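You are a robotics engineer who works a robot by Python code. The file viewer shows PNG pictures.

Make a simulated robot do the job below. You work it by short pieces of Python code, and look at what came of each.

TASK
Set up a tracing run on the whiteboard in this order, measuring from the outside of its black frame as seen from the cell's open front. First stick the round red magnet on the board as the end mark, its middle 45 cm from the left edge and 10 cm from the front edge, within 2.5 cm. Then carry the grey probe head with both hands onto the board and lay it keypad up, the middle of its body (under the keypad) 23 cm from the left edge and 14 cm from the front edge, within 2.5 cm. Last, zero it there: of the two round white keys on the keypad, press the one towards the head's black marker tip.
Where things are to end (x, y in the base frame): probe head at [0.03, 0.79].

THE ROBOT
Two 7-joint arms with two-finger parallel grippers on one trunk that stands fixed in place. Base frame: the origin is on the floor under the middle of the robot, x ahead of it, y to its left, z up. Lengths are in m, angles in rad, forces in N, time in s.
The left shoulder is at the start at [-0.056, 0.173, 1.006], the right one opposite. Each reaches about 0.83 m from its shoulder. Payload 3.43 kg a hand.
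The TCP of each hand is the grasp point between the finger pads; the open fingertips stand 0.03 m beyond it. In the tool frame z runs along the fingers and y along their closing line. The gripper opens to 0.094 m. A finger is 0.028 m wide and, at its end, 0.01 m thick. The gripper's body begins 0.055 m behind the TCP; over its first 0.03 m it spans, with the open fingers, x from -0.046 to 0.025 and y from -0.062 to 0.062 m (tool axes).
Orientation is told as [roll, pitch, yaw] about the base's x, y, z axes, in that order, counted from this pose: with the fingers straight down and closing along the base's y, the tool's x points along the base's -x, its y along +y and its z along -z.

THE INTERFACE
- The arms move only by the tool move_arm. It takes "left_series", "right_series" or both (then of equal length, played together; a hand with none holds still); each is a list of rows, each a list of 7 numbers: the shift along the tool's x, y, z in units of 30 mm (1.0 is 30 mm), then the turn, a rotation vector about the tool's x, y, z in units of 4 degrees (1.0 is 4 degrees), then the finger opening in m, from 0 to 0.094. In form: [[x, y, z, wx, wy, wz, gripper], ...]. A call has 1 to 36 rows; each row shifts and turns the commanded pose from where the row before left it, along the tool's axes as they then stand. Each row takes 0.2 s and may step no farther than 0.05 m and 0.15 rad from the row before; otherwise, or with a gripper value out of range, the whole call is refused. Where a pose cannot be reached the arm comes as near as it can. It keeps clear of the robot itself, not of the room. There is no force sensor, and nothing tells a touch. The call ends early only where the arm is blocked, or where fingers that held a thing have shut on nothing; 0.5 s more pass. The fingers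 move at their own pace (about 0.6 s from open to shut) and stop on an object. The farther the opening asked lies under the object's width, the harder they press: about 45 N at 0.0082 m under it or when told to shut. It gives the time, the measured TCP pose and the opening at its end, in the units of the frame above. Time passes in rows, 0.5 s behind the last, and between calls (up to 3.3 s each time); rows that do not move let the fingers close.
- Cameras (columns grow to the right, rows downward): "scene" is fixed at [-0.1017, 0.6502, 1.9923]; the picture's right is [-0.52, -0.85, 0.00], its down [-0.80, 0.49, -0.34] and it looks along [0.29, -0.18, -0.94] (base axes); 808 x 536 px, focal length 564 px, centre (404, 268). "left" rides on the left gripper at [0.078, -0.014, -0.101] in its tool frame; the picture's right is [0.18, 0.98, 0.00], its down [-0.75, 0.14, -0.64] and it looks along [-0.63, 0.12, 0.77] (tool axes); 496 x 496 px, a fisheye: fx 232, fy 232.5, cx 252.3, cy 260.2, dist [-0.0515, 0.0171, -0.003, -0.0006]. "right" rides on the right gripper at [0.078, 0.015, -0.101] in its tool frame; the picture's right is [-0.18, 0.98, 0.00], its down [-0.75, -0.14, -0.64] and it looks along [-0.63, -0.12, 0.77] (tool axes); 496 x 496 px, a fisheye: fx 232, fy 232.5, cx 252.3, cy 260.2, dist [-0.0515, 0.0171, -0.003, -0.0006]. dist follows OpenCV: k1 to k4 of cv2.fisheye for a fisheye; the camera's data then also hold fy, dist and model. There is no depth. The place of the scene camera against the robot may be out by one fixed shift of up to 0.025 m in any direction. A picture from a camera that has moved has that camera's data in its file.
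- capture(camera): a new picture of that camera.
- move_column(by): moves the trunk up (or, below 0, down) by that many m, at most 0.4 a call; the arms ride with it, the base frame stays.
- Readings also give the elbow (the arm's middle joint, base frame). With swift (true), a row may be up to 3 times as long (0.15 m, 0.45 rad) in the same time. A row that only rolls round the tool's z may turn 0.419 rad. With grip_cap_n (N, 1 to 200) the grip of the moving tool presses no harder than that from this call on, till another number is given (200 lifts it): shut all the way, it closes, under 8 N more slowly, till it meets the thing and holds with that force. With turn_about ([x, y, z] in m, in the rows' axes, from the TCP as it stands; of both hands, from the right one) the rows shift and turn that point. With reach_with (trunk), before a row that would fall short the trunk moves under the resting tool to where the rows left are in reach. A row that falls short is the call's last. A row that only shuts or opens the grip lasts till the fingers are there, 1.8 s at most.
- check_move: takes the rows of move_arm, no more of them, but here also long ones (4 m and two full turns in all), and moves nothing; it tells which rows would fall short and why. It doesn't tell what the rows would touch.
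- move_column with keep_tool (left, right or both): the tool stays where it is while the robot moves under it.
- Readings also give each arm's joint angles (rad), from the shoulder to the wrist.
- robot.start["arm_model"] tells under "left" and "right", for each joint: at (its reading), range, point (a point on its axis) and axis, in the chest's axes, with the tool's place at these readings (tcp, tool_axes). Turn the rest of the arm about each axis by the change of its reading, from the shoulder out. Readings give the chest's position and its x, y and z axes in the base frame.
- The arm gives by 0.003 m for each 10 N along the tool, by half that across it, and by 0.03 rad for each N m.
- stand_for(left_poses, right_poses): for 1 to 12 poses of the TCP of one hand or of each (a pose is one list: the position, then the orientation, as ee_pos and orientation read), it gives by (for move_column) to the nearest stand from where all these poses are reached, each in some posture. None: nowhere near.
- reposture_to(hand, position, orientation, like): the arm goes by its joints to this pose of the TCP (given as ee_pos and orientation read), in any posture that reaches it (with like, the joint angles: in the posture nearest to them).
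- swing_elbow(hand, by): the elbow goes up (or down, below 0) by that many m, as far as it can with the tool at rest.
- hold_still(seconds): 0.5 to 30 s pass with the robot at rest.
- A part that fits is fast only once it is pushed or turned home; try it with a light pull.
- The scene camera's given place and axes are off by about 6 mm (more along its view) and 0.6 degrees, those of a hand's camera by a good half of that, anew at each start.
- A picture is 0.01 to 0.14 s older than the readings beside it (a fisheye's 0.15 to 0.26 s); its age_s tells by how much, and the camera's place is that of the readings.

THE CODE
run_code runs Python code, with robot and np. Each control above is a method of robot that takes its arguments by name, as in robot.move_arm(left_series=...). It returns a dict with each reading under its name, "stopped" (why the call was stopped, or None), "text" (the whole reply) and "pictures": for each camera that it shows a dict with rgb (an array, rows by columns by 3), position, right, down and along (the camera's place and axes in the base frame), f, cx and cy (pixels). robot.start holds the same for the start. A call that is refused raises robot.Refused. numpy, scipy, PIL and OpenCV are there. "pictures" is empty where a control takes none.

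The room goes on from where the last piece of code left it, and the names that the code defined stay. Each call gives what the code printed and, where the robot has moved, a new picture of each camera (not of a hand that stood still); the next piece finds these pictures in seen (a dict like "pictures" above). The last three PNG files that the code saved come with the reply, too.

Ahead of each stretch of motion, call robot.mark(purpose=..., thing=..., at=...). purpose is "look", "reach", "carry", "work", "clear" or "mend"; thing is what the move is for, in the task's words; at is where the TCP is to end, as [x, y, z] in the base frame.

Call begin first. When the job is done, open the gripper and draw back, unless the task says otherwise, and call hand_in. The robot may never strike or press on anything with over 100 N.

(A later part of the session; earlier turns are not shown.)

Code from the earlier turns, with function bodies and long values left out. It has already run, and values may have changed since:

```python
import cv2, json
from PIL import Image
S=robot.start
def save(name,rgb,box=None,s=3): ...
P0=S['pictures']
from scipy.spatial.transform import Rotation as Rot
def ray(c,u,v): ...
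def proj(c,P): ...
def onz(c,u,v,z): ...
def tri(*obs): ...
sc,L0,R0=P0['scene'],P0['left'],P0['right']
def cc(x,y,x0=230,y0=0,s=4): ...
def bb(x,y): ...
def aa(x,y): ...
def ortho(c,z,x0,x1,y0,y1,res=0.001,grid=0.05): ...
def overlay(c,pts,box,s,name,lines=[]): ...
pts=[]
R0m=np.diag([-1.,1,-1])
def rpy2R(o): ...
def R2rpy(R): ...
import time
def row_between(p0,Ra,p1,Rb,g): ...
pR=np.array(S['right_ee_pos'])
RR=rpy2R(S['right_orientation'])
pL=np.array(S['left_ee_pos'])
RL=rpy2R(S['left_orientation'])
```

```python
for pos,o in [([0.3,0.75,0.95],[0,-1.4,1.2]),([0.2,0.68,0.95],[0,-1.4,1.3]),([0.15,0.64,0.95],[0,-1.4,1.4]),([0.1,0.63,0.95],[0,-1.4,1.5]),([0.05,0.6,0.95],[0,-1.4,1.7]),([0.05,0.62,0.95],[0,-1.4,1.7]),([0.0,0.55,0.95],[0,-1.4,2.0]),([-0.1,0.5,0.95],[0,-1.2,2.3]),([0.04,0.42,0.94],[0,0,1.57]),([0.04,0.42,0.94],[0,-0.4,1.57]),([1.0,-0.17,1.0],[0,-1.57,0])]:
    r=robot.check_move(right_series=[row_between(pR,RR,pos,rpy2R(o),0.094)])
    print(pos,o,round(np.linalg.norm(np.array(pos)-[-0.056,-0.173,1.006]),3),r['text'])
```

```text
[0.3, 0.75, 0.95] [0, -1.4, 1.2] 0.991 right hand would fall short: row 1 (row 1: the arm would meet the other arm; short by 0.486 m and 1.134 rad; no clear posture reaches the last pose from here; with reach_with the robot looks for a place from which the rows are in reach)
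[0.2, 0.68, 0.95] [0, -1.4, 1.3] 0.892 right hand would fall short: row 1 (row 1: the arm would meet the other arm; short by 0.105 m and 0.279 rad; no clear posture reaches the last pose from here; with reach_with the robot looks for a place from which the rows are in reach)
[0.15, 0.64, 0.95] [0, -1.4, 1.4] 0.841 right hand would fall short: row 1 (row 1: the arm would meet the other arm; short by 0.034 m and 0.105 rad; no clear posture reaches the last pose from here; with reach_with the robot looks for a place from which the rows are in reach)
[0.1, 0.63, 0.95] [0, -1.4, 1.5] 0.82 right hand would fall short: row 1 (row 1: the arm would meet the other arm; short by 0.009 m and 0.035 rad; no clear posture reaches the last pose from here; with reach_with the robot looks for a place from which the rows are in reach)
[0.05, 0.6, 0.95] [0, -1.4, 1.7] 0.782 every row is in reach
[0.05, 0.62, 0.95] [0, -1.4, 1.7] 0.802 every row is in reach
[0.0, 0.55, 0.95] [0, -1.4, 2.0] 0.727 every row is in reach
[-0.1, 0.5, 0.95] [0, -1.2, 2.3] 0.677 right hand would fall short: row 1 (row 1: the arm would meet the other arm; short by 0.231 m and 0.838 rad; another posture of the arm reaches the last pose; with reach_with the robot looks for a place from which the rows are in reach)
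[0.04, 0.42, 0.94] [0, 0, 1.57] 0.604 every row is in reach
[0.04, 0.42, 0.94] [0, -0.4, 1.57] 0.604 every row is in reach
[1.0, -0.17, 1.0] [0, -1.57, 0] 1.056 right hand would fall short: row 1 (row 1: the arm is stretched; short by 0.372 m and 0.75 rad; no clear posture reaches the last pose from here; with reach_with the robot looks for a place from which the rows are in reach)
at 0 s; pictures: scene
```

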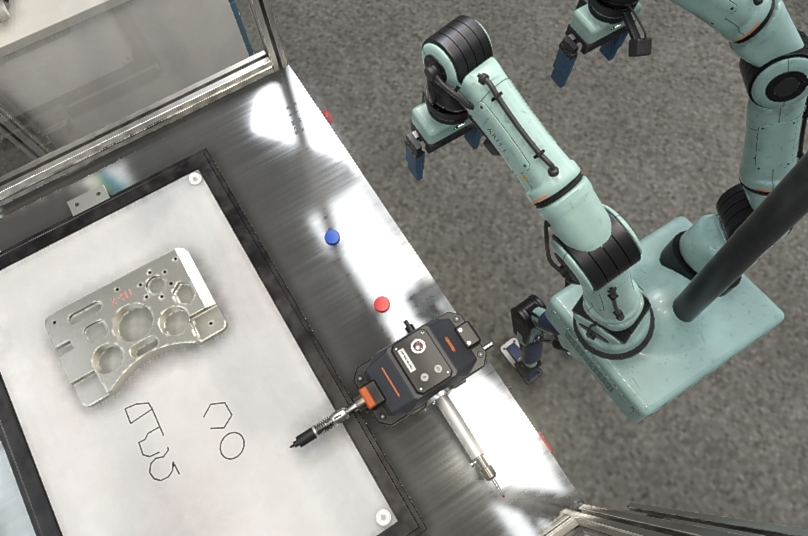

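```python
def rows_via(p,R,way,g):
    out=[]
    for q,Q in way:
        out.append(row_between(p,R,q,Q,g));p,R=q,Q
    return out
H=lambda yaw,pit=-1.5708,roll=0: Rot.from_euler('xyz',[0,pit,yaw]).as_matrix()@R0m@Rot.from_euler('z',roll).as_matrix()
print(robot.check_move(right_series=rows_via(pR,RR,[([0.55,-0.17,1.0],H(0)),([1.1,-0.17,1.0],H(0))],0.094))['text'])
print(robot.check_move(left_series=rows_via(pL,RL,[([0.55,0.17,1.0],H(0)),([1.1,0.17,1.0],H(0))],0.094))['text'])
print(robot.check_move(left_series=rows_via(pL,RL,[([-0.056,0.75,1.0],H(1.57)),([-0.056,1.3,1.0],H(1.57))],0.094))['text'])
for a in (0.6,0.9,1.1,1.2,1.3,1.35,1.4):
    sh=np.array([-0.056,-0.173,1.0]);d=np.array([np.cos(a),np.sin(a),0])
    r=robot.check_move(right_series=rows_via(pR,RR,[(pR,RR),(sh+0.72*d,H(a)),(sh+1.2*d,H(a))],0.094),
        left_series=rows_via(pL,RL,[([-0.1,0.7,1.0],H(1.57,-0.3))]*3,0.094))
    print(a,r['text'])
```

```text
right hand would fall short: row 2 (row 2: the arm is stretched; short by 0.327 m and 0.0 rad; no clear posture reaches the last pose from here; with reach_with the robot looks for a place from which the rows are in reach)
left hand would fall short: row 2 (row 2: the arm is stretched; short by 0.329 m and 0.0 rad; no clear posture reaches the last pose from here; with reach_with the robot looks for a place from which the rows are in reach)
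left hand would fall short: row 2 (row 2: the arm is stretched; short by 0.297 m and 0.0 rad; no clear posture reaches the last pose from here; with reach_with the robot looks for a place from which the rows are in reach)
0.6 right hand would fall short: row 3 (row 3: the arm is stretched; short by 0.371 m and 0.0 rad; no clear posture reaches the last pose from here; with reach_with the robot looks for a place from which the rows are in reach)
0.9 right hand would fall short: row 3 (row 3: the arm is stretched; short by 0.372 m and 0.0 rad; no clear posture reaches the last pose from here; with reach_with the robot looks for a place from which the rows are in reach)
1.1 right hand would fall short: row 2, 3 (row 2: joint 5 at its end (1 is at the shoulder); short by 0.042 m and 0.157 rad; no clear posture reaches the last pose from here; with reach_with the robot looks for a place from which the rows are in reach)
1.2 right hand would fall short: row 2, 3 (row 2: joint 5 at its end (1 is at the shoulder); short by 0.044 m and 0.157 rad; no clear posture reaches the last pose from here; with reach_with the robot looks for a place from which the rows are in reach)
1.3 right hand would fall short: row 2, 3 (row 2: joint 5 at its end (1 is at the shoulder); short by 0.05 m and 0.175 rad; no clear posture reaches the last pose from here; with reach_with the robot looks for a place from which the rows are in reach)
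1.35 right hand would fall short: row 2, 3 (row 2: joint 5 at its end (1 is at the shoulder); short by 0.049 m and 0.175 rad; no clear posture reaches the last pose from here; with reach_with the robot looks for a place from which the rows are in reach)
1.4 right hand would fall short: row 2, 3 (row 2: the arm would meet the other arm; short by 0.176 m and 0.593 rad; no clear posture reaches the last pose from here; with reach_with the robot looks for a place from which the rows are in reach)
at 0 s; pictures: scene
```

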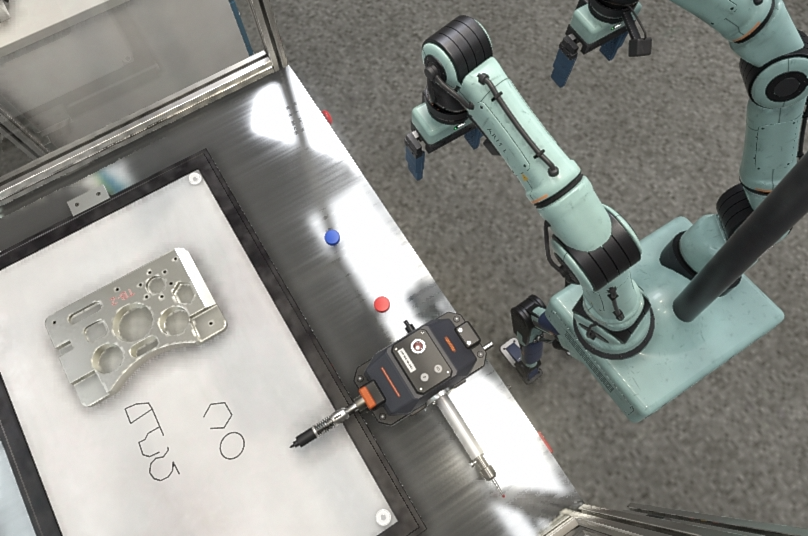

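```python
AM=S['arm_model']
Cp=np.array(S['chest position']);CR=np.array(S['chest axes']).T
def fk(h,q,Cp=None,CR=None):
    Cp=globals()['Cp'] if Cp is None else Cp; CR=globals()['CR'] if CR is None else CR
    m=AM[h];R=np.eye(3);t=np.zeros(3);pts=[];axs=[]
    for i in range(7):
        a=np.array(m['axis'][i]);a=a/np.linalg.norm(a);p=np.array(m['point'][i])
        pts.append(R@p+t);axs.append(R@a)
        Ri=Rot.from_rotvec(a*(q[i]-m['at'][i])).as_matrix()
        t=t+R@(p-Ri@p);R=R@Ri
    tcp=R@np.array(m['tcp'])+t;T=R@np.array(m['tool_axes']).T
    return Cp+CR@tcp,CR@T,Cp+np.array(pts)@CR.T,np.array(axs)@CR.T
for h in('left','right'):
    p,T,pts,ax=fk(h,S[h+'_joint angles']);print(p,T,pts,sep='\n')
def sf(pos,R,h='left'):
    return robot.stand_for(**{h+'_poses':[[*map(float,pos),*map(float,R2rpy(R))]]})['by']
t=time.time()
for z in(1.06,0.9,0.72):
    print('fwd',z,[(x,sf([x,0.173,z],H(0,-1.55))) for x in(0.66,0.7,0.73,0.76,0.79,0.82,0.86)],time.time()-t)
```

```text
[0.2659 0.3378 1.2413]
[[-1.      0.0006  0.0003]
 [ 0.0006  1.      0.0005]
 [-0.0003  0.0005 -1.    ]]
[[-0.0773  0.1198  0.8588]
 [-0.0564  0.174   1.0059]
 [-0.0479  0.2058  1.0968]
 [ 0.0075  0.2801  1.3057]
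 [ 0.0805  0.3055  1.3717]
 [ 0.2658  0.3377  1.4463]
 [ 0.2659  0.3377  1.3763]]
[0.2956 0.0341 1.2227]
[[-1.0001  0.0001  0.0014]
 [ 0.0001  1.      0.0003]
 [-0.0014  0.0003 -1.0001]]
[[-0.0773 -0.1186  0.8588]
 [-0.0564 -0.1728  1.0059]
 [-0.0187 -0.1706  1.0949]
 [ 0.0899 -0.1379  1.2932]
 [ 0.1548 -0.0937  1.3578]
 [ 0.2954  0.0341  1.4276]
 [ 0.2954  0.0341  1.3577]]
fwd 1.06 [(0.66, 0.0), (0.7, 0.0), (0.73, 0.0), (0.76, None), (0.79, None), (0.82, None), (0.86, None)] 0.8382713794708252
fwd 0.9 [(0.66, 0.0), (0.7, 0.0), (0.73, 0.0), (0.76, None), (0.79, None), (0.82, None), (0.86, None)] 1.6803956031799316
fwd 0.72 [(0.66, -0.2), (0.7, -0.2), (0.73, None), (0.76, None), (0.79, None), (0.82, None), (0.86, None)] 2.521604061126709
at 0 s; pictures: scene
```

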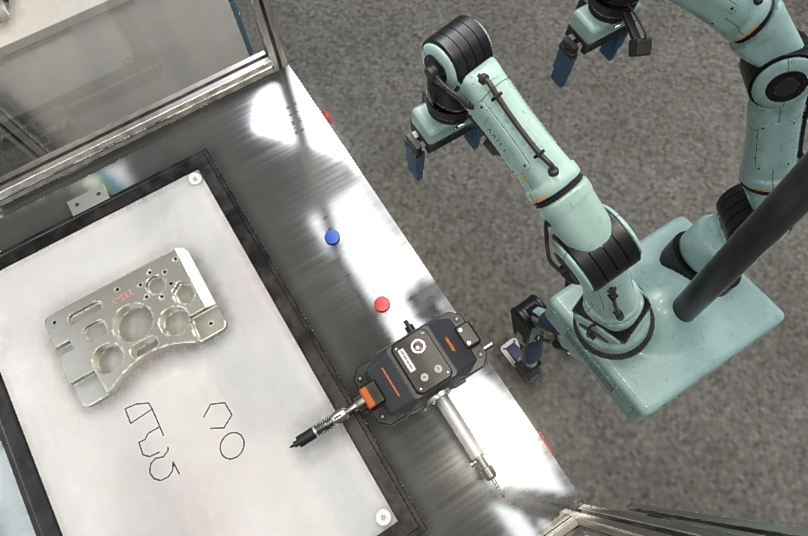

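```python
def bis(f,a,b,n=7):
    best=None
    for i in range(n):
        m=(a+b)/2;r=f(m)
        if r is not None: a=m;best=r
        else: b=m
    return round(a,4),best
for z in(1.25,1.15,1.06,1.0,0.95,0.9,0.85,0.8,0.72,0.6):
    print(z,'fwd',bis(lambda x:sf([x,0.173,z],H(0,-1.55)),0.6,0.8),'left',bis(lambda y:sf([-0.056,y,z],H(1.57,-1.55)),0.85,1.05),'back-left',bis(lambda r:sf([-0.056-r*.707,0.173+r*.707,z],H(2.356,-1.55)),0.7,0.9))
```

```text
1.25 fwd (0.6859, 0.0) left (0.9156, 0.0) back-left (0.7438, 0.0)
1.15 fwd (0.7219, 0.0) left (0.9516, 0.0) back-left (0.7797, 0.0)
1.06 fwd (0.7375, 0.0) left (0.9672, 0.0) back-left (0.7953, 0.0)
1.0 fwd (0.7406, 0.0) left (0.9703, 0.0) back-left (0.8047, -0.1)
0.95 fwd (0.7391, 0.0) left (0.9688, 0.0) back-left (0.8109, -0.1)
0.9 fwd (0.7312, 0.0) left (0.9703, -0.1) back-left (0.8125, -0.1)
0.85 fwd (0.7203, 0.0) left (0.9688, -0.2) back-left (0.8109, -0.1)
0.8 fwd (0.7234, -0.2) left (0.9703, -0.2) back-left (0.8094, -0.2)
0.72 fwd (0.7172, -0.2) left (0.9656, -0.2) back-left (0.8047, -0.2)
0.6 fwd (0.6891, -0.2) left (0.9359, -0.2) back-left (0.775, -0.2)
at 0 s; pictures: scene
```

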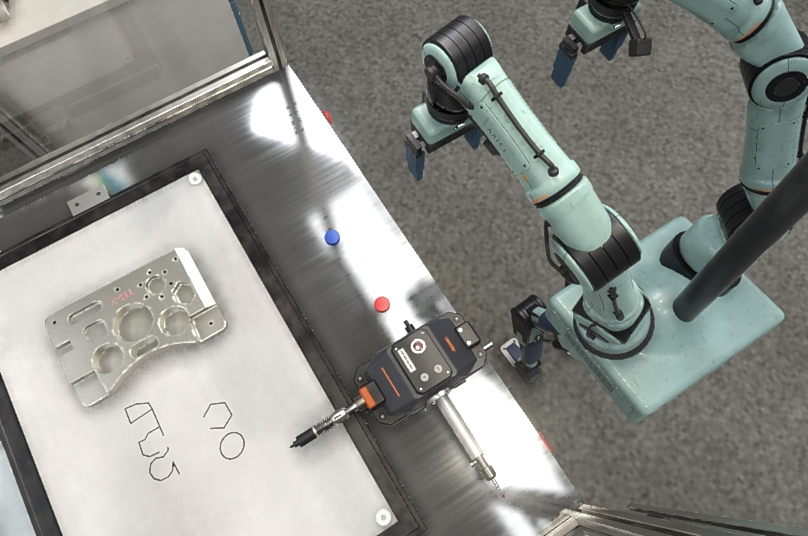

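```python
def Rz(a): return Rot.from_euler('z',a,degrees=True).as_matrix()
def Rx(a): return Rot.from_euler('x',a,degrees=True).as_matrix()
def Ry(a): return Rot.from_euler('y',a,degrees=True).as_matrix()
def Rr(p,dy=0): return Rz(dy)@Rx(-p)@np.array([[0,0,1.],[1,0,0],[0,1,0]]).T
def Rl(t,roll=0): return Rx(t)@Rz(roll)@R0m
for x in(0.03,0.05,0.08):
  for p,dy in((8,0),(15,0),(8,8),(8,-8)):
    wr=[(pR,RR),([0.1,0.3,1.0],Rr(p+10,dy)),([0.045,0.385,0.935],Rr(p,dy)),([0.045,0.385,0.975],Rr(p,dy)),([x,0.58,0.955],Rr(p,dy)),([x,0.70,0.95],Rr(p,dy))]
    wl=[([-0.05,0.5,1.05],Rl(20))]*2+[([-0.05,0.5,.92],Rl(20)),([-0.05,0.5,.96],Rl(20)),([-0.06,0.7,.94],Rl(20)),([-0.06,0.78,.935],Rl(20))]
    r=robot.check_move(right_series=rows_via(pR,RR,wr,0.05),left_series=rows_via(pL,RL,wl,0.05))
    print(x,p,dy,r['text'][:260])
```

```text
0.03 8 0 left hand would fall short: row 6 (row 6: the arm would meet the other arm; short by 0.031 m and 0.0 rad; another posture of the arm reaches the last pose; with reach_with the robot looks for a place from which the rows are in reach)
right hand would fall shor
0.03 15 0 left hand would fall short: row 6 (row 6: the arm would meet the other arm; short by 0.021 m and 0.0 rad; another posture of the arm reaches the last pose; with reach_with the robot looks for a place from which the rows are in reach)
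right hand would fall shor
0.03 8 8 right hand would fall short: row 6 (row 6: the arm would meet the other arm; short by 0.076 m and 0.0 rad; no clear posture reaches the last pose from here; with reach_with the robot looks for a place from which the rows are in reach)
0.03 8 -8 left hand would fall short: row 5 (row 5: the arm would meet the other arm; short by 0.111 m and 0.0 rad; another posture of the arm reaches the last pose; with reach_with the robot looks for a place from which the rows are in reach)
right hand would fall shor
0.05 8 0 left hand would fall short: row 6 (row 6: the arm would meet the other arm; short by 0.027 m and 0.0 rad; another posture of the arm reaches the last pose; with reach_with the robot looks for a place from which the rows are in reach)
right hand would fall shor
0.05 15 0 right hand would fall short: row 6 (row 6: the arm would meet the other arm; short by 0.086 m and 0.0 rad; no clear posture reaches the last pose from here; with reach_with the robot looks for a place from which the rows are in reach)
0.05 8 8 right hand would fall short: row 6 (row 6: the arm would meet the other arm; short by 0.078 m and 0.0 rad; no clear posture reaches the last pose from here; with reach_with the robot looks for a place from which the rows are in reach)
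0.05 8 -8 left hand would fall short: row 5, 6 (row 5: the arm would meet the other arm; short by 0.111 m and 0.0 rad; another posture of the arm reaches the last pose; with reach_with the robot looks for a place from which the rows are in reach)
right hand would fall s
0.08 8 0 right hand would fall short: row 6 (row 6: the arm would meet the other arm; short by 0.079 m and 0.0 rad; no clear posture reaches the last pose from here; with reach_with the robot looks for a place from which the rows are in reach)
0.08 15 0 right hand would fall short: row 6 (row 6: the arm would meet the other arm; short by 0.074 m and 0.0 rad; no clear posture reaches the last pose from here; with reach_with the robot looks for a place from which the rows are in reach)
0.08 8 8 right hand would fall short: row 6 (row 6: the arm is stretched; short by 0.079 m and 0.0 rad; no clear posture reaches the last pose from here; with reach_with the robot looks for a place from which the rows are in reach)
0.08 8 -8 left hand would fall short: row 5 (row 5: the arm would meet the other arm; short by 0.111 m and 0.0 rad; another posture of the arm reaches the last pose; with reach_with the robot looks for a place from which the rows are in reach)
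right hand would fall shor
at 0 s; pictures: scene
```

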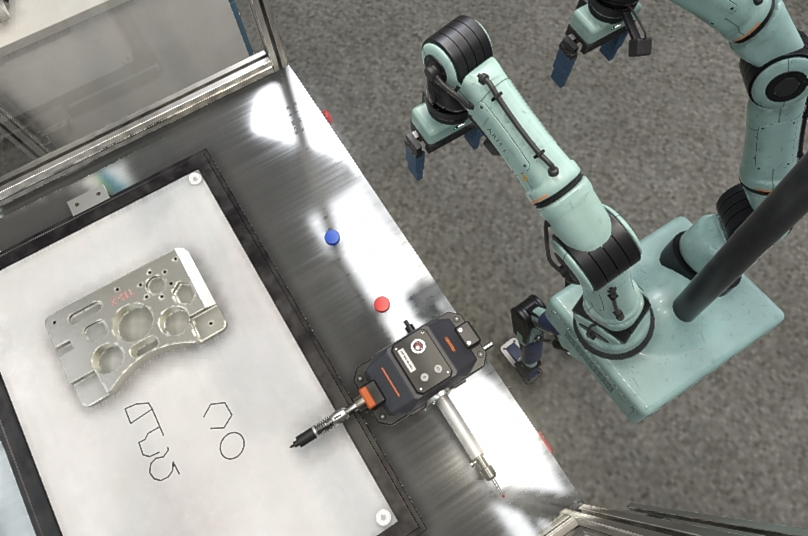

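```python
from scipy.spatial.transform import Slerp
from scipy.ndimage import gaussian_filter1d
cmd={'left':[pL.copy(),RL.copy(),0.094],'right':[pR.copy(),RR.copy(),0.094]}
LOG=[]
def dense(h,way,N=100,sm=25):
    ps=[cmd[h][0]]+[np.array(w[0],float) for w in way];Rs=[cmd[h][1]]+[w[1] for w in way];gs=[cmd[h][2]]+[w[2] for w in way]
    return np.array(ps),Rot.from_matrix(np.array(Rs)),np.array(gs)
def plan(ways,v=0.035,w=0.11,blend=0.04,nmin=3):
    D={h:dense(h,ways[h]) for h in ways}
    seg=np.max([np.maximum(np.linalg.norm(np.diff(p,axis=0),axis=1)/v,(R[:-1].inv()*R[1:]).magnitude()/w) for p,R,g in D.values()],axis=0)+1e-6
    k=np.r_[0,np.cumsum(seg)];T=k[-1]
    n=max(nmin,int(np.ceil(T+2)))
    wt=np.minimum(1,np.minimum(np.arange(1,n+1),np.arange(n,0,-1))/3.);s=np.r_[0,np.cumsum(wt)];s=s/s[-1]*T
    out={}
    for h,(p,R,g) in D.items():
        sl=Slerp(k,R);L=[]
        for si in s[1:]:
            b=min(blend/v,si,T-si);ss=np.clip(si+np.linspace(-b,b,11),0,T)
            L.append((np.array([np.interp(ss,k,p[:,j]).mean() for j in range(3)]),sl(ss).mean().as_matrix(),float(np.interp(si,k,g))))
        out[h]=L
    return out
def torows(pl):
    kw={}
    for h,L in pl.items():
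        p,R=cmd[h][:2];rows=[]
        for q,Q,g in L: rows.append(row_between(p,R,q,Q,min(max(g,0),0.094)));p,R=q,Q
        kw[h+'_series']=rows
    return kw
def show(r):
    print('t',r['t'],'stopped',r['stopped'])
    for h in('left','right'):
        p=np.array(r[h+'_ee_pos']);R=rpy2R(r[h+'_orientation'])
        print(h,p,'err mm',np.round((p-cmd[h][0])*1e3,1),'rot err deg',np.round(np.degrees(Rot.from_matrix(R@cmd[h][1].T).as_rotvec()),2),'grip',r[h+'_gripper_width'],'q',r[h+'_joint angles'],'elbow',r[h+'_elbow'])
    print('chest',r['chest position'],r['chest axes'][0])
def run(pl,check=True,**k):
    global last
    kw=torows(pl)
    if check:
        c=robot.check_move(**kw)['text']
        if 'every row' not in c: print('NOT RUN',c);return None
    r=robot.move_arm(**kw,**k)
    for h,L in pl.items(): cmd[h]=[L[-1][0].copy(),L[-1][1].copy(),L[-1][2]]
    last=r;LOG.append(r);show(r)
    if r['stopped']: print(r['text'])
    return r
Rm=Rz(85)@Ry(-17)@R0m
pre=np.array([0.19,0.507,0.90])-Rm[:,2]*0.15
pl=plan({'left':[(pre,Rm,0.06)]})
print(len(pl['left']),pre)
robot.mark(purpose='reach',thing='round red magnet',at=[0.19,0.50,0.895])
r=run(pl)
```

```text
16 [0.1862 0.4633 1.0434]
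t 4.0 stopped None
left [0.1852 0.463  1.0443] err mm [-1.  -0.3  0.9] rot err deg [0.03 0.11 0.12] grip 0.059 q [0.73, -0.305, 0.129, 1.958, -0.454, 1.004, 1.031] elbow [-0.0552, 0.2433, 1.3227]
right [0.2968 0.034  1.2224] err mm [0. 0. 0.] rot err deg [0. 0. 0.] grip 0.0939 q [-0.941, 0.452, -0.098, 0.923, -0.314, 1.922, 0.738] elbow [0.0892, -0.138, 1.2938]
chest [-0.0862, 0.0006, 1.0101] [0.9901, 0.0, -0.1407]
at 4 s; pictures: scene, left
```

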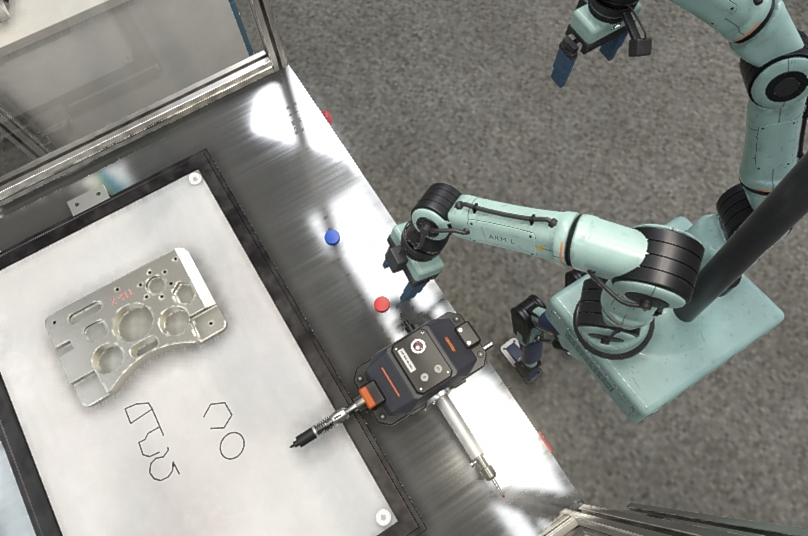

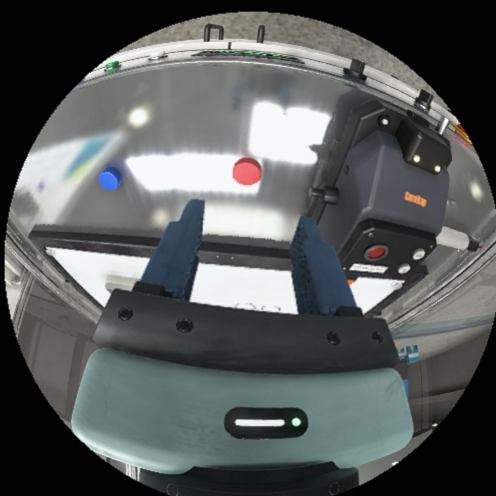

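```python
def avg(cam,n=4):
    cs=[robot.capture(camera=cam)['pictures'][cam] for i in range(n)]
    c=dict(cs[-1]);c['rgb']=np.round(np.mean([x['rgb'] for x in cs],axis=0)).astype(np.uint8);return c
L1=avg('left');sc1=avg('scene');r1=last
print({k:v for k,v in L1.items() if k!='rgb'})
def gam(rgb,g=0.7): return (255*(np.asarray(rgb)/255.)**g).astype(np.uint8)
save('a.png',gam(L1['rgb']),(290,70,496,310),6)
save('b.png',L1['rgb'],(20,130,330,330),5)
save('c.png',gam(sc1['rgb']),(340,230,510,440),7)
```

```text
{'position': array([0.1904, 0.3577, 1.1196]), 'right': array([-0.9944, -0.0902, -0.0534]), 'down': array([-0.0941,  0.5415,  0.8354]), 'along': array([-0.0464,  0.8358, -0.547 ]), 'f': 232.0, 'cx': 252.3, 'cy': 260.2, 'fy': 232.5, 'dist': array([-0.0515,  0.0171, -0.003 , -0.0006]), 'model': 'fisheye', 'age_s': 0.245}
at 4 s; pictures: a.png, b.png, c.png
```

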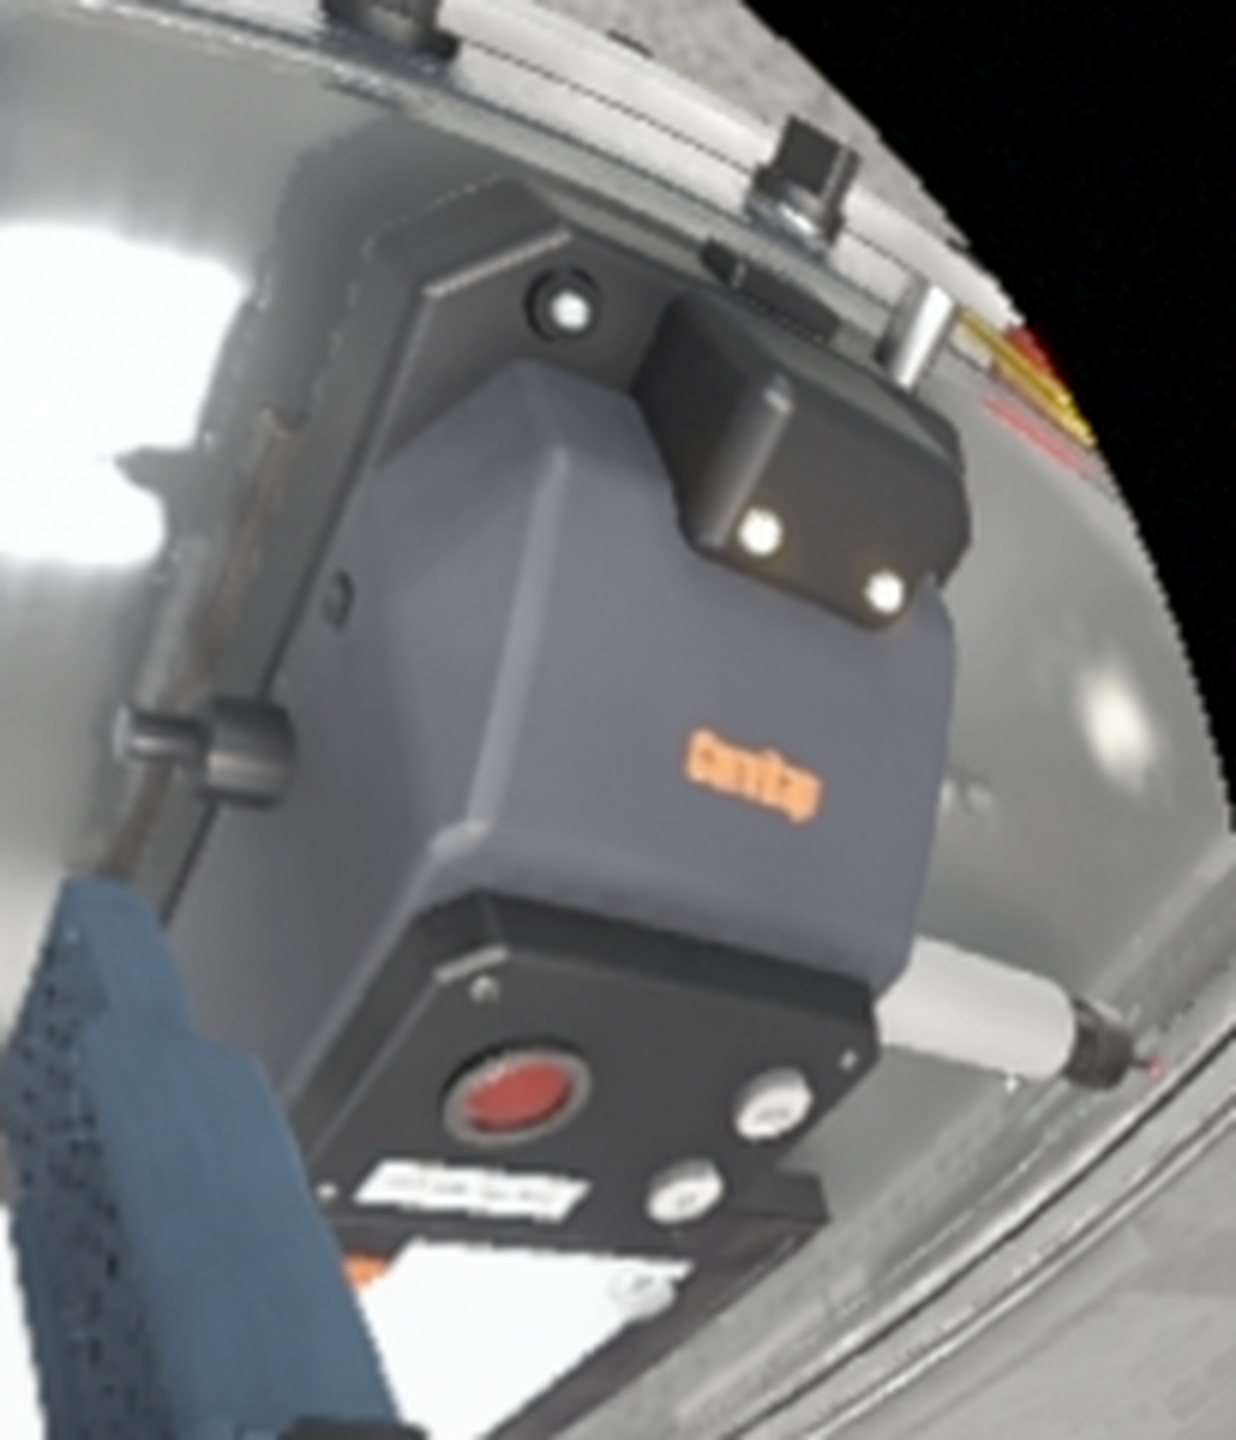

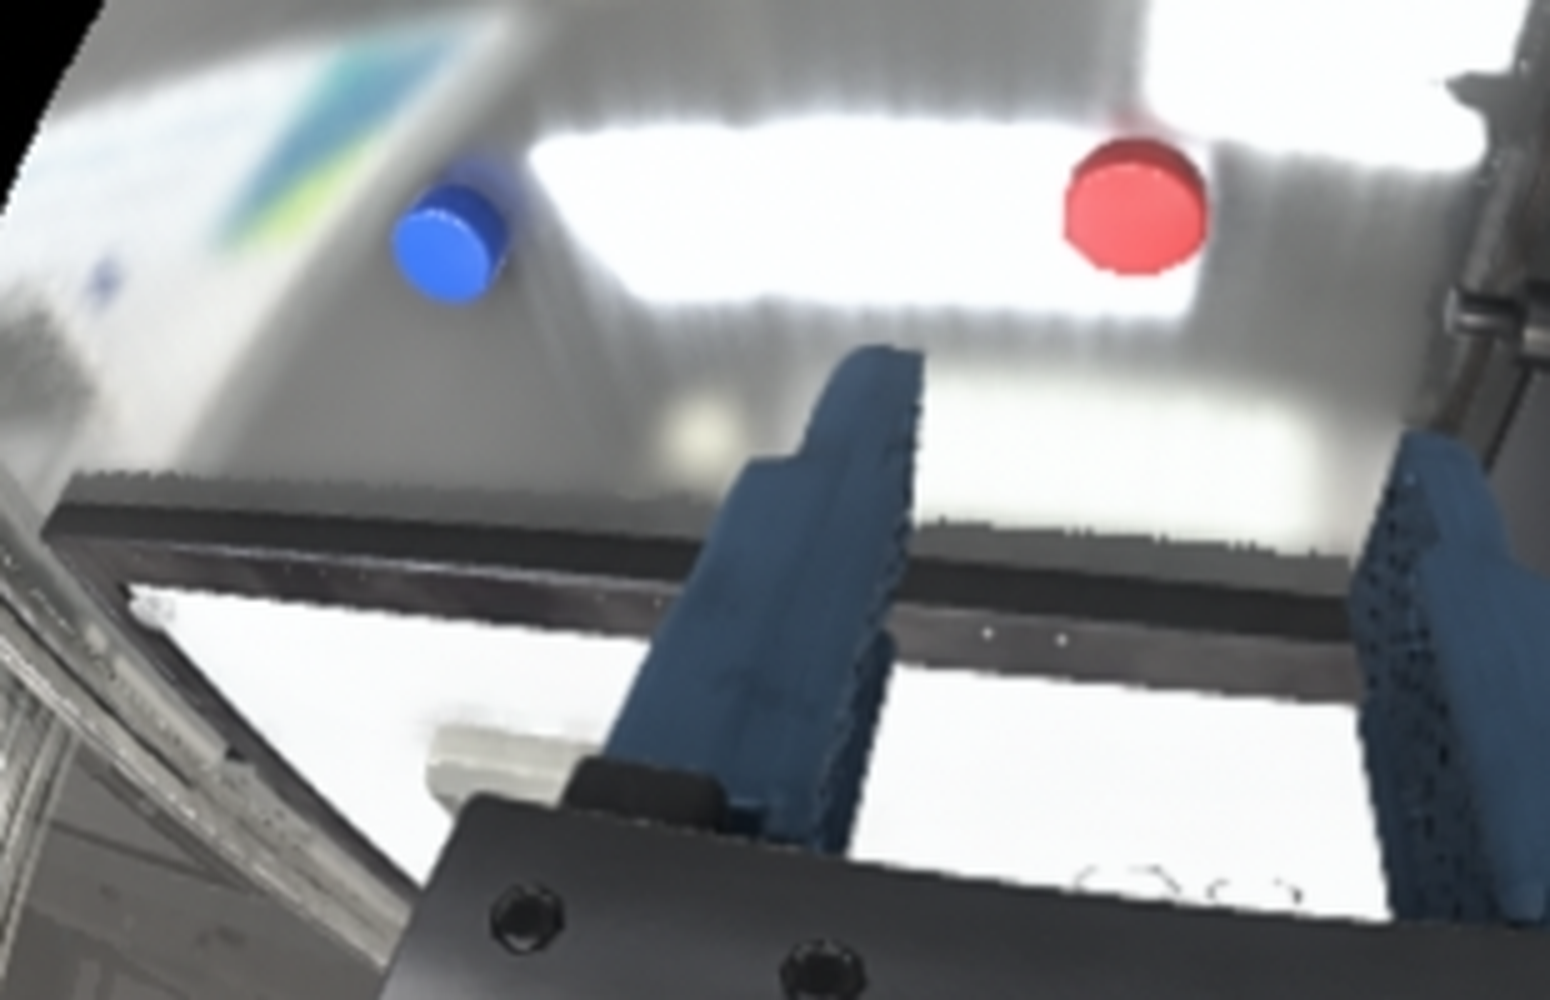

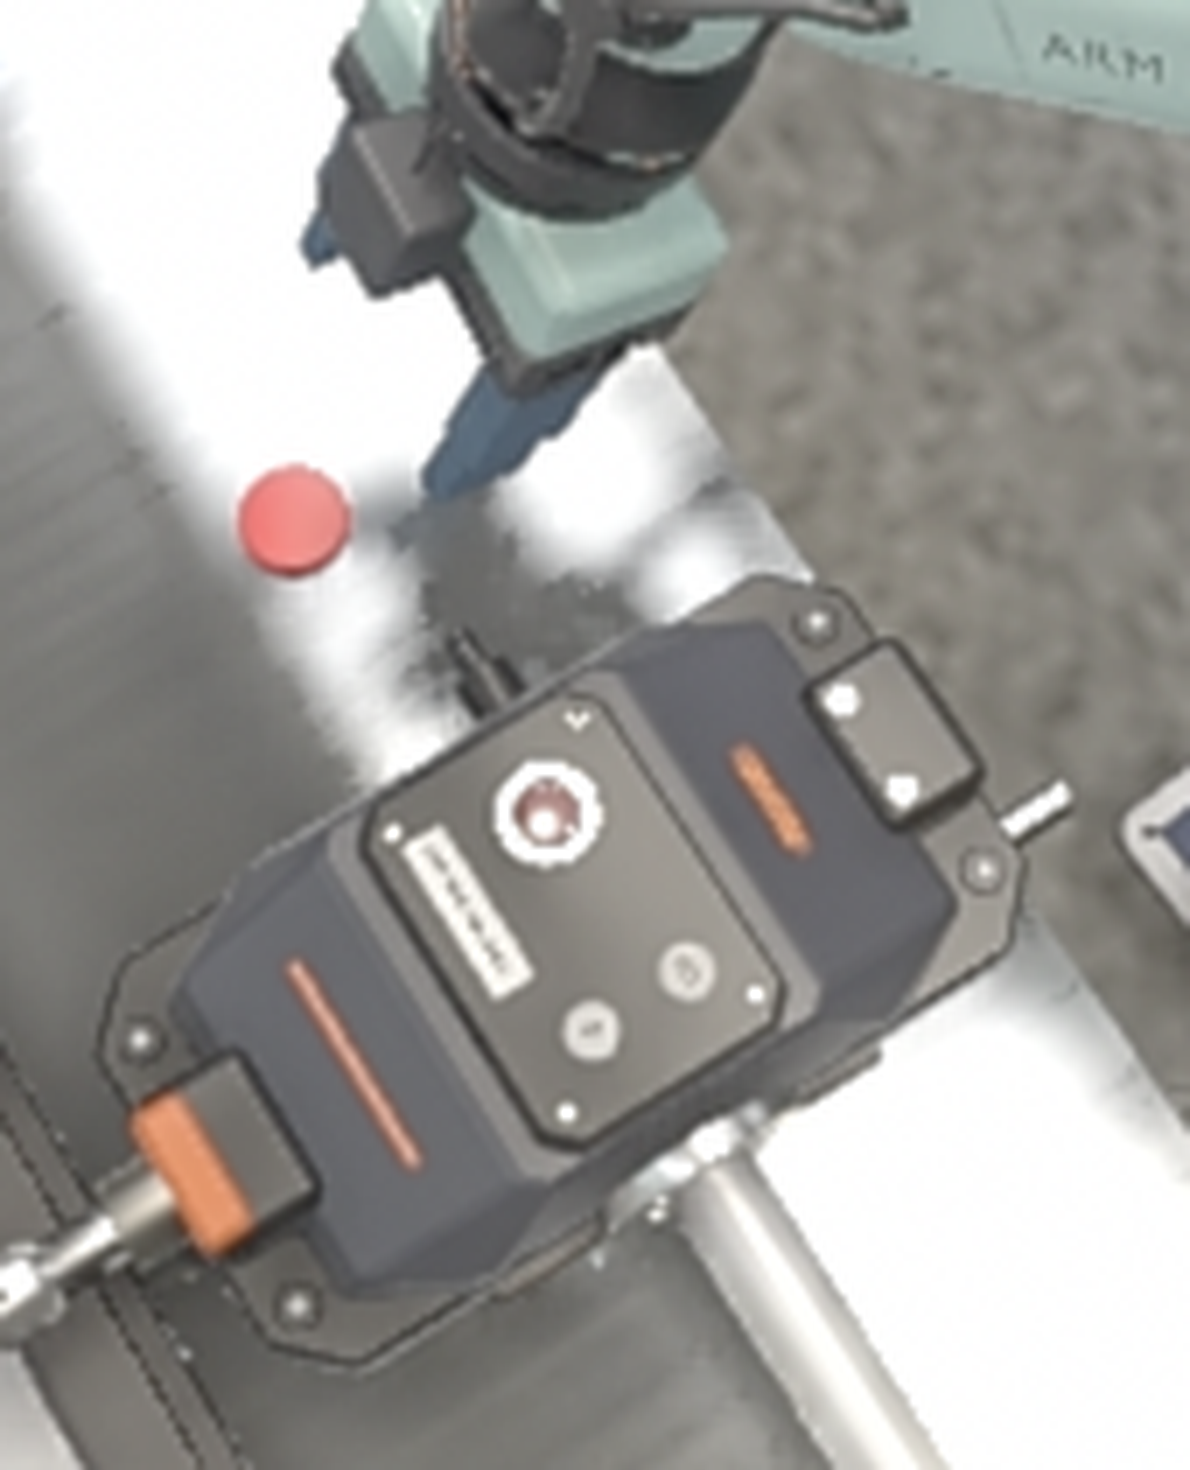

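```python
from scipy.optimize import least_squares
CAM={'S':(sc1,'scene'),'L0':(L0,'left'),'R0':(R0,'right'),'L1':(L1,'left')}
a1=lambda x,y:cc(x,y,290,70,6); b1=lambda x,y:cc(x,y,20,130,5); s1=lambda x,y:cc(x,y,340,230,7); r0=lambda x,y:cc(x,y,280,0,4); s4=lambda x,y:cc(x,y,0,0,4); s34=lambda x,y:cc(x,y,330,380,3.4); s55=lambda x,y:cc(x,y,390,0,5.5)
OBS={
'red':{'S':s1(294,518),'L0':cc(464,515),'L1':b1(1136,217)},
'blue':{'S':s4(1328,947),'L0':cc(386,831),'L1':b1(443,256),'R0':r0(694,673)},
'btn':{'S':s1(548,812),'L0':cc(618,282),'L1':a1(518,1095)},
'bs1':{'S':s1(842,698),'L0':cc(387,186),'L1':a1(760,532)},
'bs2':{'S':s1(902,790),'L0':cc(400,134),'L1':a1(885,592)},
'fs1':{'S':s1(817,622),'L0':cc(327,237),'L1':a1(570,311)},
'fs2':{'S':s1(141,1040),'L0':cc(730,426)},
'k1':{'S':s1(577,716),'L0':cc(563,295),'L1':a1(485,988)},
'k2':{'S':s1(393,833),'L0':cc(678,355),'L1':a1(328,1191)},
'k3':{'S':s1(755,993),'L1':a1(850,1058)},
'keyA':{'S':s1(686,971),'L1':a1(772,1108)},
'keyZ':{'S':s1(591,1030),'L1':a1(684,1196)},
'ruby':{'S':bb(1167,1131),'L1':a1(1155,1068)},
'O':{'S':aa(464,891),'L0':cc(948,640)},
'hole':{'S':aa(422,647),'L0':cc(784,897)},
'wFR':{'S':s4(793,677),'L1':b1(128,586),'R0':r0(738,1008)},
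'wFL':{'S':s34(231,481),'L1':a1(695,1263)},
'oFR':{'S':s4(822,594),'L1':b1(42,536),'R0':r0(703,1048)},
'oFL':{'S':s34(328,505),'L1':a1(828,1218)},
'gland':{'S':s1(457,636),'L0':cc(505,392),'L1':a1(128,738)},
'pin':{'S':s1(1066,792),'L1':a1(935,290)},
'logo':{'S':s1(770,800),'L0':cc(481,184),'L1':a1(754,777)},
}
KN=[]
for h,uvs in(('left',[((-.014,.055),(155,993)),((-.014,-.047),(465,823))]),('right',[((-.014,.055),(938,483)),((.014,.055),(887,422)),((-.014,-.047),(1208,334)),((.014,-.047),(1154,275))])):
    for (dx,dy),uv in uvs: KN.append(('S',np.array(S[h+'_ee_pos'])+[dx,dy,-.03],s55(*uv),1.0))
IDX={'scene':0,'left':1,'right':2}
def corr(c,kind,x=None):
    x=XC if x is None else x
    d=x[6*IDX[kind]:6*IDX[kind]+6];B=np.array([c['right'],c['down'],c['along']]).T
    B2=B@Rot.from_rotvec(d[3:]).as_matrix();c=dict(c)
    c['position']=np.array(c['position'])+B@d[:3];c['right'],c['down'],c['along']=B2.T;return c
def BA(verbose=True):
    global XC,PT,C
    names=[n for n in OBS if len(OBS[n])>1]
    x0=np.r_[np.zeros(18),np.concatenate([tri(*[(CAM[k][0],*uv) for k,uv in OBS[n].items()])[0] for n in names])]
    sig=np.r_[[.014]*3,[.007]*3,[.002]*3,[.004]*3,[.002]*3,[.004]*3]
    def res(x):
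        Cs={k:corr(c,kd,x) for k,(c,kd) in CAM.items()};o=[x[:18]/sig]
        for i,n in enumerate(names):
            for k,uv in OBS[n].items(): o.append((proj(Cs[k],x[18+3*i:21+3*i])[0]-uv)/0.5)
        for k,P,uv,s in KN: o.append((proj(Cs[k],P)[0]-uv)/s)
        return np.concatenate(o)
    s=least_squares(res,x0,loss='soft_l1',x_scale=0.003);XC=s.x[:18]
    cov=np.linalg.inv(s.jac.T@s.jac);sd=np.sqrt(np.diag(cov))
    C={k:corr(c,kd) for k,(c,kd) in CAM.items()};PT={n:s.x[18+3*i:21+3*i] for i,n in enumerate(names)}
    print(XC.reshape(3,6),'scene shift',C['S']['position']-sc['position'])
    if verbose:
      for i,n in enumerate(names): print(n,PT[n],'sd',np.round(sd[18+3*i:21+3*i]*1e3,1),{k:round(float(np.linalg.norm(proj(C[k],PT[n])[0]-uv)),1) for k,uv in OBS[n].items()})
    print([np.round(proj(C[k],P)[0]-uv,1) for k,P,uv,s in KN])
BA()
```

```text
[[ 0.012  -0.0119  0.0158  0.0011  0.0014  0.0027]
 [ 0.0013  0.0002  0.0029 -0.0011  0.0058  0.    ]
 [ 0.0012  0.0024  0.0002 -0.0014  0.0008  0.0046]] scene shift [ 0.0078 -0.0189 -0.0109]
red [0.1915 0.5064 0.9123] sd [0.8 1.5 3. ] {'S': 0.1, 'L0': 0.3, 'L1': 0.2}
blue [0.3677 0.5203 0.9142] sd [1.5 1.7 3.1] {'S': 0.1, 'L0': 0.2, 'L1': 0.3, 'R0': 0.9}
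btn [0.0678 0.5024 1.0037] sd [1.1 1.2 2.1] {'S': 0.1, 'L0': 0.3, 'L1': 0.1}
bs1 [0.0587 0.4156 0.9697] sd [1.2 0.8 2.3] {'S': 0.3, 'L0': 0.2, 'L1': 0.1}
bs2 [0.0303 0.4158 0.9692] sd [1.3 0.9 2.3] {'S': 0.3, 'L0': 0.2, 'L1': 0.2}
fs1 [0.0841 0.4038 0.9415] sd [1.1 0.8 2.7] {'S': 0.3, 'L0': 0.4, 'L1': 0.1}
fs2 [0.0836 0.6172 0.9415] sd [1.5 1.9 3.3] {'S': 0.3, 'L0': 0.4}
k1 [0.085  0.4825 1.0017] sd [1.  1.1 2.1] {'S': 0.2, 'L0': 0.1, 'L1': 0.1}
k2 [0.0846 0.5384 1.0007] sd [1.1 1.4 2.2] {'S': 0.3, 'L0': 0.7, 'L1': 0.3}
k3 [0.0032 0.4825 1.001 ] sd [1.5 1.1 2.1] {'S': 0.0, 'L1': 0.0}
keyA [0.0161 0.4944 1.0048] sd [1.4 1.2 2.1] {'S': 0.1, 'L1': 0.1}
keyZ [0.0162 0.5223 1.005 ] sd [1.4 1.3 2.1] {'S': 0.1, 'L1': 0.1}
ruby [-0.2176  0.5095  0.9497] sd [2.7 1.5 2.5] {'S': 0.1, 'L1': 0.1}
O [0.104  0.8727 0.9182] sd [1.9 3.4 3.9] {'S': 0.1, 'L0': 0.2}
hole [0.3234 0.8064 0.9331] sd [1.9 3.2 3.9] {'S': 0.1, 'L0': 0.1}
wFR [0.6508 0.6881 0.9206] sd [3.5 3.2 3.7] {'S': 0.2, 'L1': 1.2, 'R0': 0.4}
wFL [-0.1585  0.6847  0.9186] sd [2.7 2.4 3. ] {'S': 0.5, 'L1': 1.8}
oFR [0.6888 0.6526 0.9216] sd [3.8 3.1 3.8] {'S': 0.2, 'L1': 0.5, 'R0': 0.3}
oFL [-0.194   0.6482  0.9192] sd [2.8 2.  2.8] {'S': 0.1, 'L1': 0.2}
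gland [0.1298 0.4911 0.9517] sd [0.9 1.3 2.5] {'S': 0.1, 'L0': 0.6, 'L1': 0.2}
pin [0.0119 0.3714 0.9287] sd [1.6 0.9 2.7] {'S': 0.6, 'L1': 0.3}
logo [0.0444 0.4487 0.9808] sd [1.2 1.  2.2] {'S': 0.2, 'L0': 0.4, 'L1': 0.1}
[array([ 0.5, -0.3]), array([-0.8,  0.3]), array([ 0.7, -0.3]), array([ 0., -1.]), array([-0.6,  0.7]), array([-1. ,  0.1])]
at 4 s; pictures: none, as the robot has not moved
```

```python
def onp(c,u,v,ax,val):
    o,d=ray(c,u,v); return o+d*(val-o[ax])/d[ax]
c=C['L1'];s=C['S']
z=PT['red'][2]
print('mag edges',[onz(c,*b1(*p),z) for p in((1065,215),(1208,218),(1136,276),(1136,159))])
print('mag bottom',onp(c,*b1(1136,137),1,PT['red'][1]-0.0158))
print('frame bottom/top',onp(c,*b1(1100,578),1,0.650),onp(c,*b1(1100,622),1,0.650),onp(c,*b1(1100,681),1,0.686))
print('base corner top',tri((c,*a1(568,233)),(s,*s1(841,592))),tri((c,*a1(428,295)),(s,*s1(760,575))))
p,_=tri((c,*a1(428,295)),(s,*s1(760,575)))
print('base bottom',onp(c,*a1(375,250),0,p[0]))
print('block corners',tri((c,*a1(775,400)),(s,*s1(890,640))),tri((c,*a1(710,545)),(s,*s1(808,692))),tri((c,*a1(885,630)),(s,*s1(900,830))))
print('block top',[onz(s,*s1(*p),0.966) for p in((892,634),(802,690),(897,834),(988,775))])
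print('block foot',onz(c,*a1(680,297),0.937),onp(c,*a1(680,297),0,0.066),onp(c,*a1(635,392),0,0.067),onp(c,*a1(680,520),0,0.067))
print('orange',[onz(s,*s1(*p),0.972) for p in((128,1112),(212,1260),(322,1195),(238,1047))])
print('orange tri',tri((s,*s1(132,1112)),(C['L0'],*cc(792,404))),tri((s,*s1(236,1052)),(C['L0'],*cc(752,385))))
print('tube',[onz(s,*bb(*p),0.95) for p in((835,660),(893,625),(1010,955),(1068,920),(1075,1050),(1128,1025))])
print('marker',[onz(s,*bb(*p),0.95) for p in((100,886),(222,812),(345,728),(430,680),(470,655))])
print('base',[onz(s,*s1(*p),0.936) for p in((98,1050),(125,958),(270,1345),(357,1365),(1010,945),(1025,860))])
# fingertip corners in the tool frame, from the hand camera
pT=np.array(r1['left_ee_pos']);RT=rpy2R(r1['left_orientation'])
pts=[pT+RT@[dx,sy*0.0295,dz] for sy in(-1,1) for dx in(-.014,.014) for dz in(0.03,0,-0.03)]
overlay(dict(c,rgb=gam(c['rgb'],.5)),pts,(130,180,370,330),6,'a.png')
```

```text
mag edges [array([0.2066, 0.5077, 0.9123]), array([0.176 , 0.5047, 0.9123]), array([0.19  , 0.5231, 0.9123]), array([0.1925, 0.4913, 0.9123])]
mag bottom [0.1931 0.4906 0.9043]
frame bottom/top [0.192  0.65   0.9032] [0.1906 0.65   0.9196] [0.1889 0.686  0.9184]
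base corner top (array([0.088 , 0.3931, 0.9393]), [0.0006, 0.0006]) (array([0.1041, 0.4099, 0.9387]), [0.0003, 0.0003])
base bottom [0.1041 0.4119 0.9153]
block corners (array([0.0655, 0.3965, 0.968 ]), [0.0001, 0.0001]) (array([0.0647, 0.4219, 0.9683]), [0.0008, 0.0008]) (array([0.0224, 0.4225, 0.9665]), [0.0004, 0.0004])
block top [array([0.0669, 0.3946, 0.966 ]), array([0.0667, 0.4232, 0.966 ]), array([0.0218, 0.4233, 0.966 ]), array([0.0223, 0.3944, 0.966 ])]
block foot [0.0648 0.3952 0.937 ] [0.066  0.3949 0.9387] [0.067  0.4127 0.9395] [0.067  0.4214 0.9633]
orange [array([0.064 , 0.6292, 0.972 ]), array([0.0216, 0.6296, 0.972 ]), array([0.0208, 0.5981, 0.972 ]), array([0.0635, 0.5973, 0.972 ])]
orange tri (array([0.0622, 0.6276, 0.973 ]), [0.0014, 0.0014]) (array([0.0643, 0.5994, 0.9727]), [0.002, 0.002])
tube [array([-0.0267,  0.5208,  0.95  ]), array([-0.0273,  0.4963,  0.95  ]), array([-0.1426,  0.5234,  0.95  ]), array([-0.1436,  0.4998,  0.95  ]), array([-0.1798,  0.5216,  0.95  ]), array([-0.1828,  0.5016,  0.95  ])]
marker [array([0.043 , 0.7809, 0.95  ]), array([0.0425, 0.7327, 0.95  ]), array([0.0448, 0.6818, 0.95  ]), array([0.0434, 0.6477, 0.95  ]), array([0.0435, 0.6312, 0.95  ])]
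base [array([0.0877, 0.6277, 0.936 ]), array([0.1049, 0.6096, 0.936 ]), array([-0.0004,  0.6277,  0.936 ]), array([-0.0164,  0.6113,  0.936 ]), array([-0.0152,  0.4082,  0.936 ]), array([0.0014, 0.3919, 0.936 ])]
at 4 s; pictures: a.png
```

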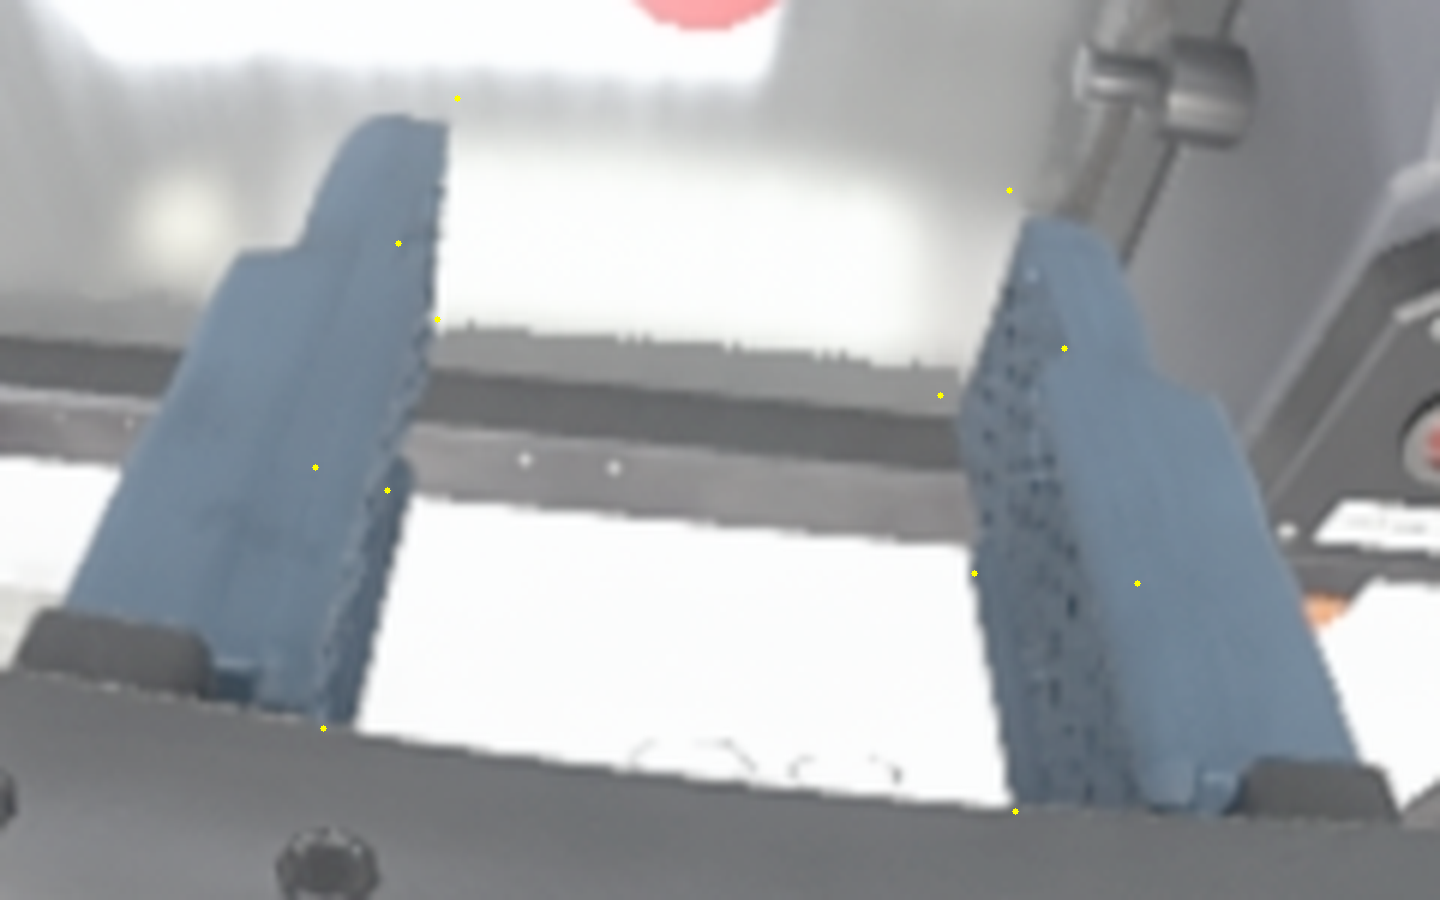

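```python
G=np.array([0.191,0.5027,0.9373])
robot.mark(purpose='reach',thing='round red magnet',at=G.tolist())
r=run(plan({'left':[(G-Rm[:,2]*0.022,Rm,0.052)]},v=0.03))
L2=avg('left');r2=last
save('a.png',gam(L2['rgb']),(130,130,370,330),6)
save('b.png',gam(L2['rgb']),(290,70,496,400),4.5)
sc2=avg('scene')
save('c.png',gam(sc2['rgb']),(330,230,470,370),8)
```

```text
t 5.8 stopped None
left [0.1904 0.4958 0.9577] err mm [-0.  -0.5 -0.6] rot err deg [0.03 0.11 0.12] grip 0.053 q [0.778, -0.127, 0.07, 2.033, -0.536, 0.737, 1.08] elbow [-0.0155, 0.2775, 1.312]
right [0.2968 0.034  1.2224] err mm [0. 0. 0.] rot err deg [0. 0. 0.] grip 0.0939 q [-0.941, 0.452, -0.098, 0.923, -0.314, 1.922, 0.738] elbow [0.0892, -0.138, 1.2938]
chest [-0.0862, 0.0006, 1.0101] [0.9901, 0.0, -0.1407]
at 6 s; pictures: scene, left, a.png, b.png, c.png
```

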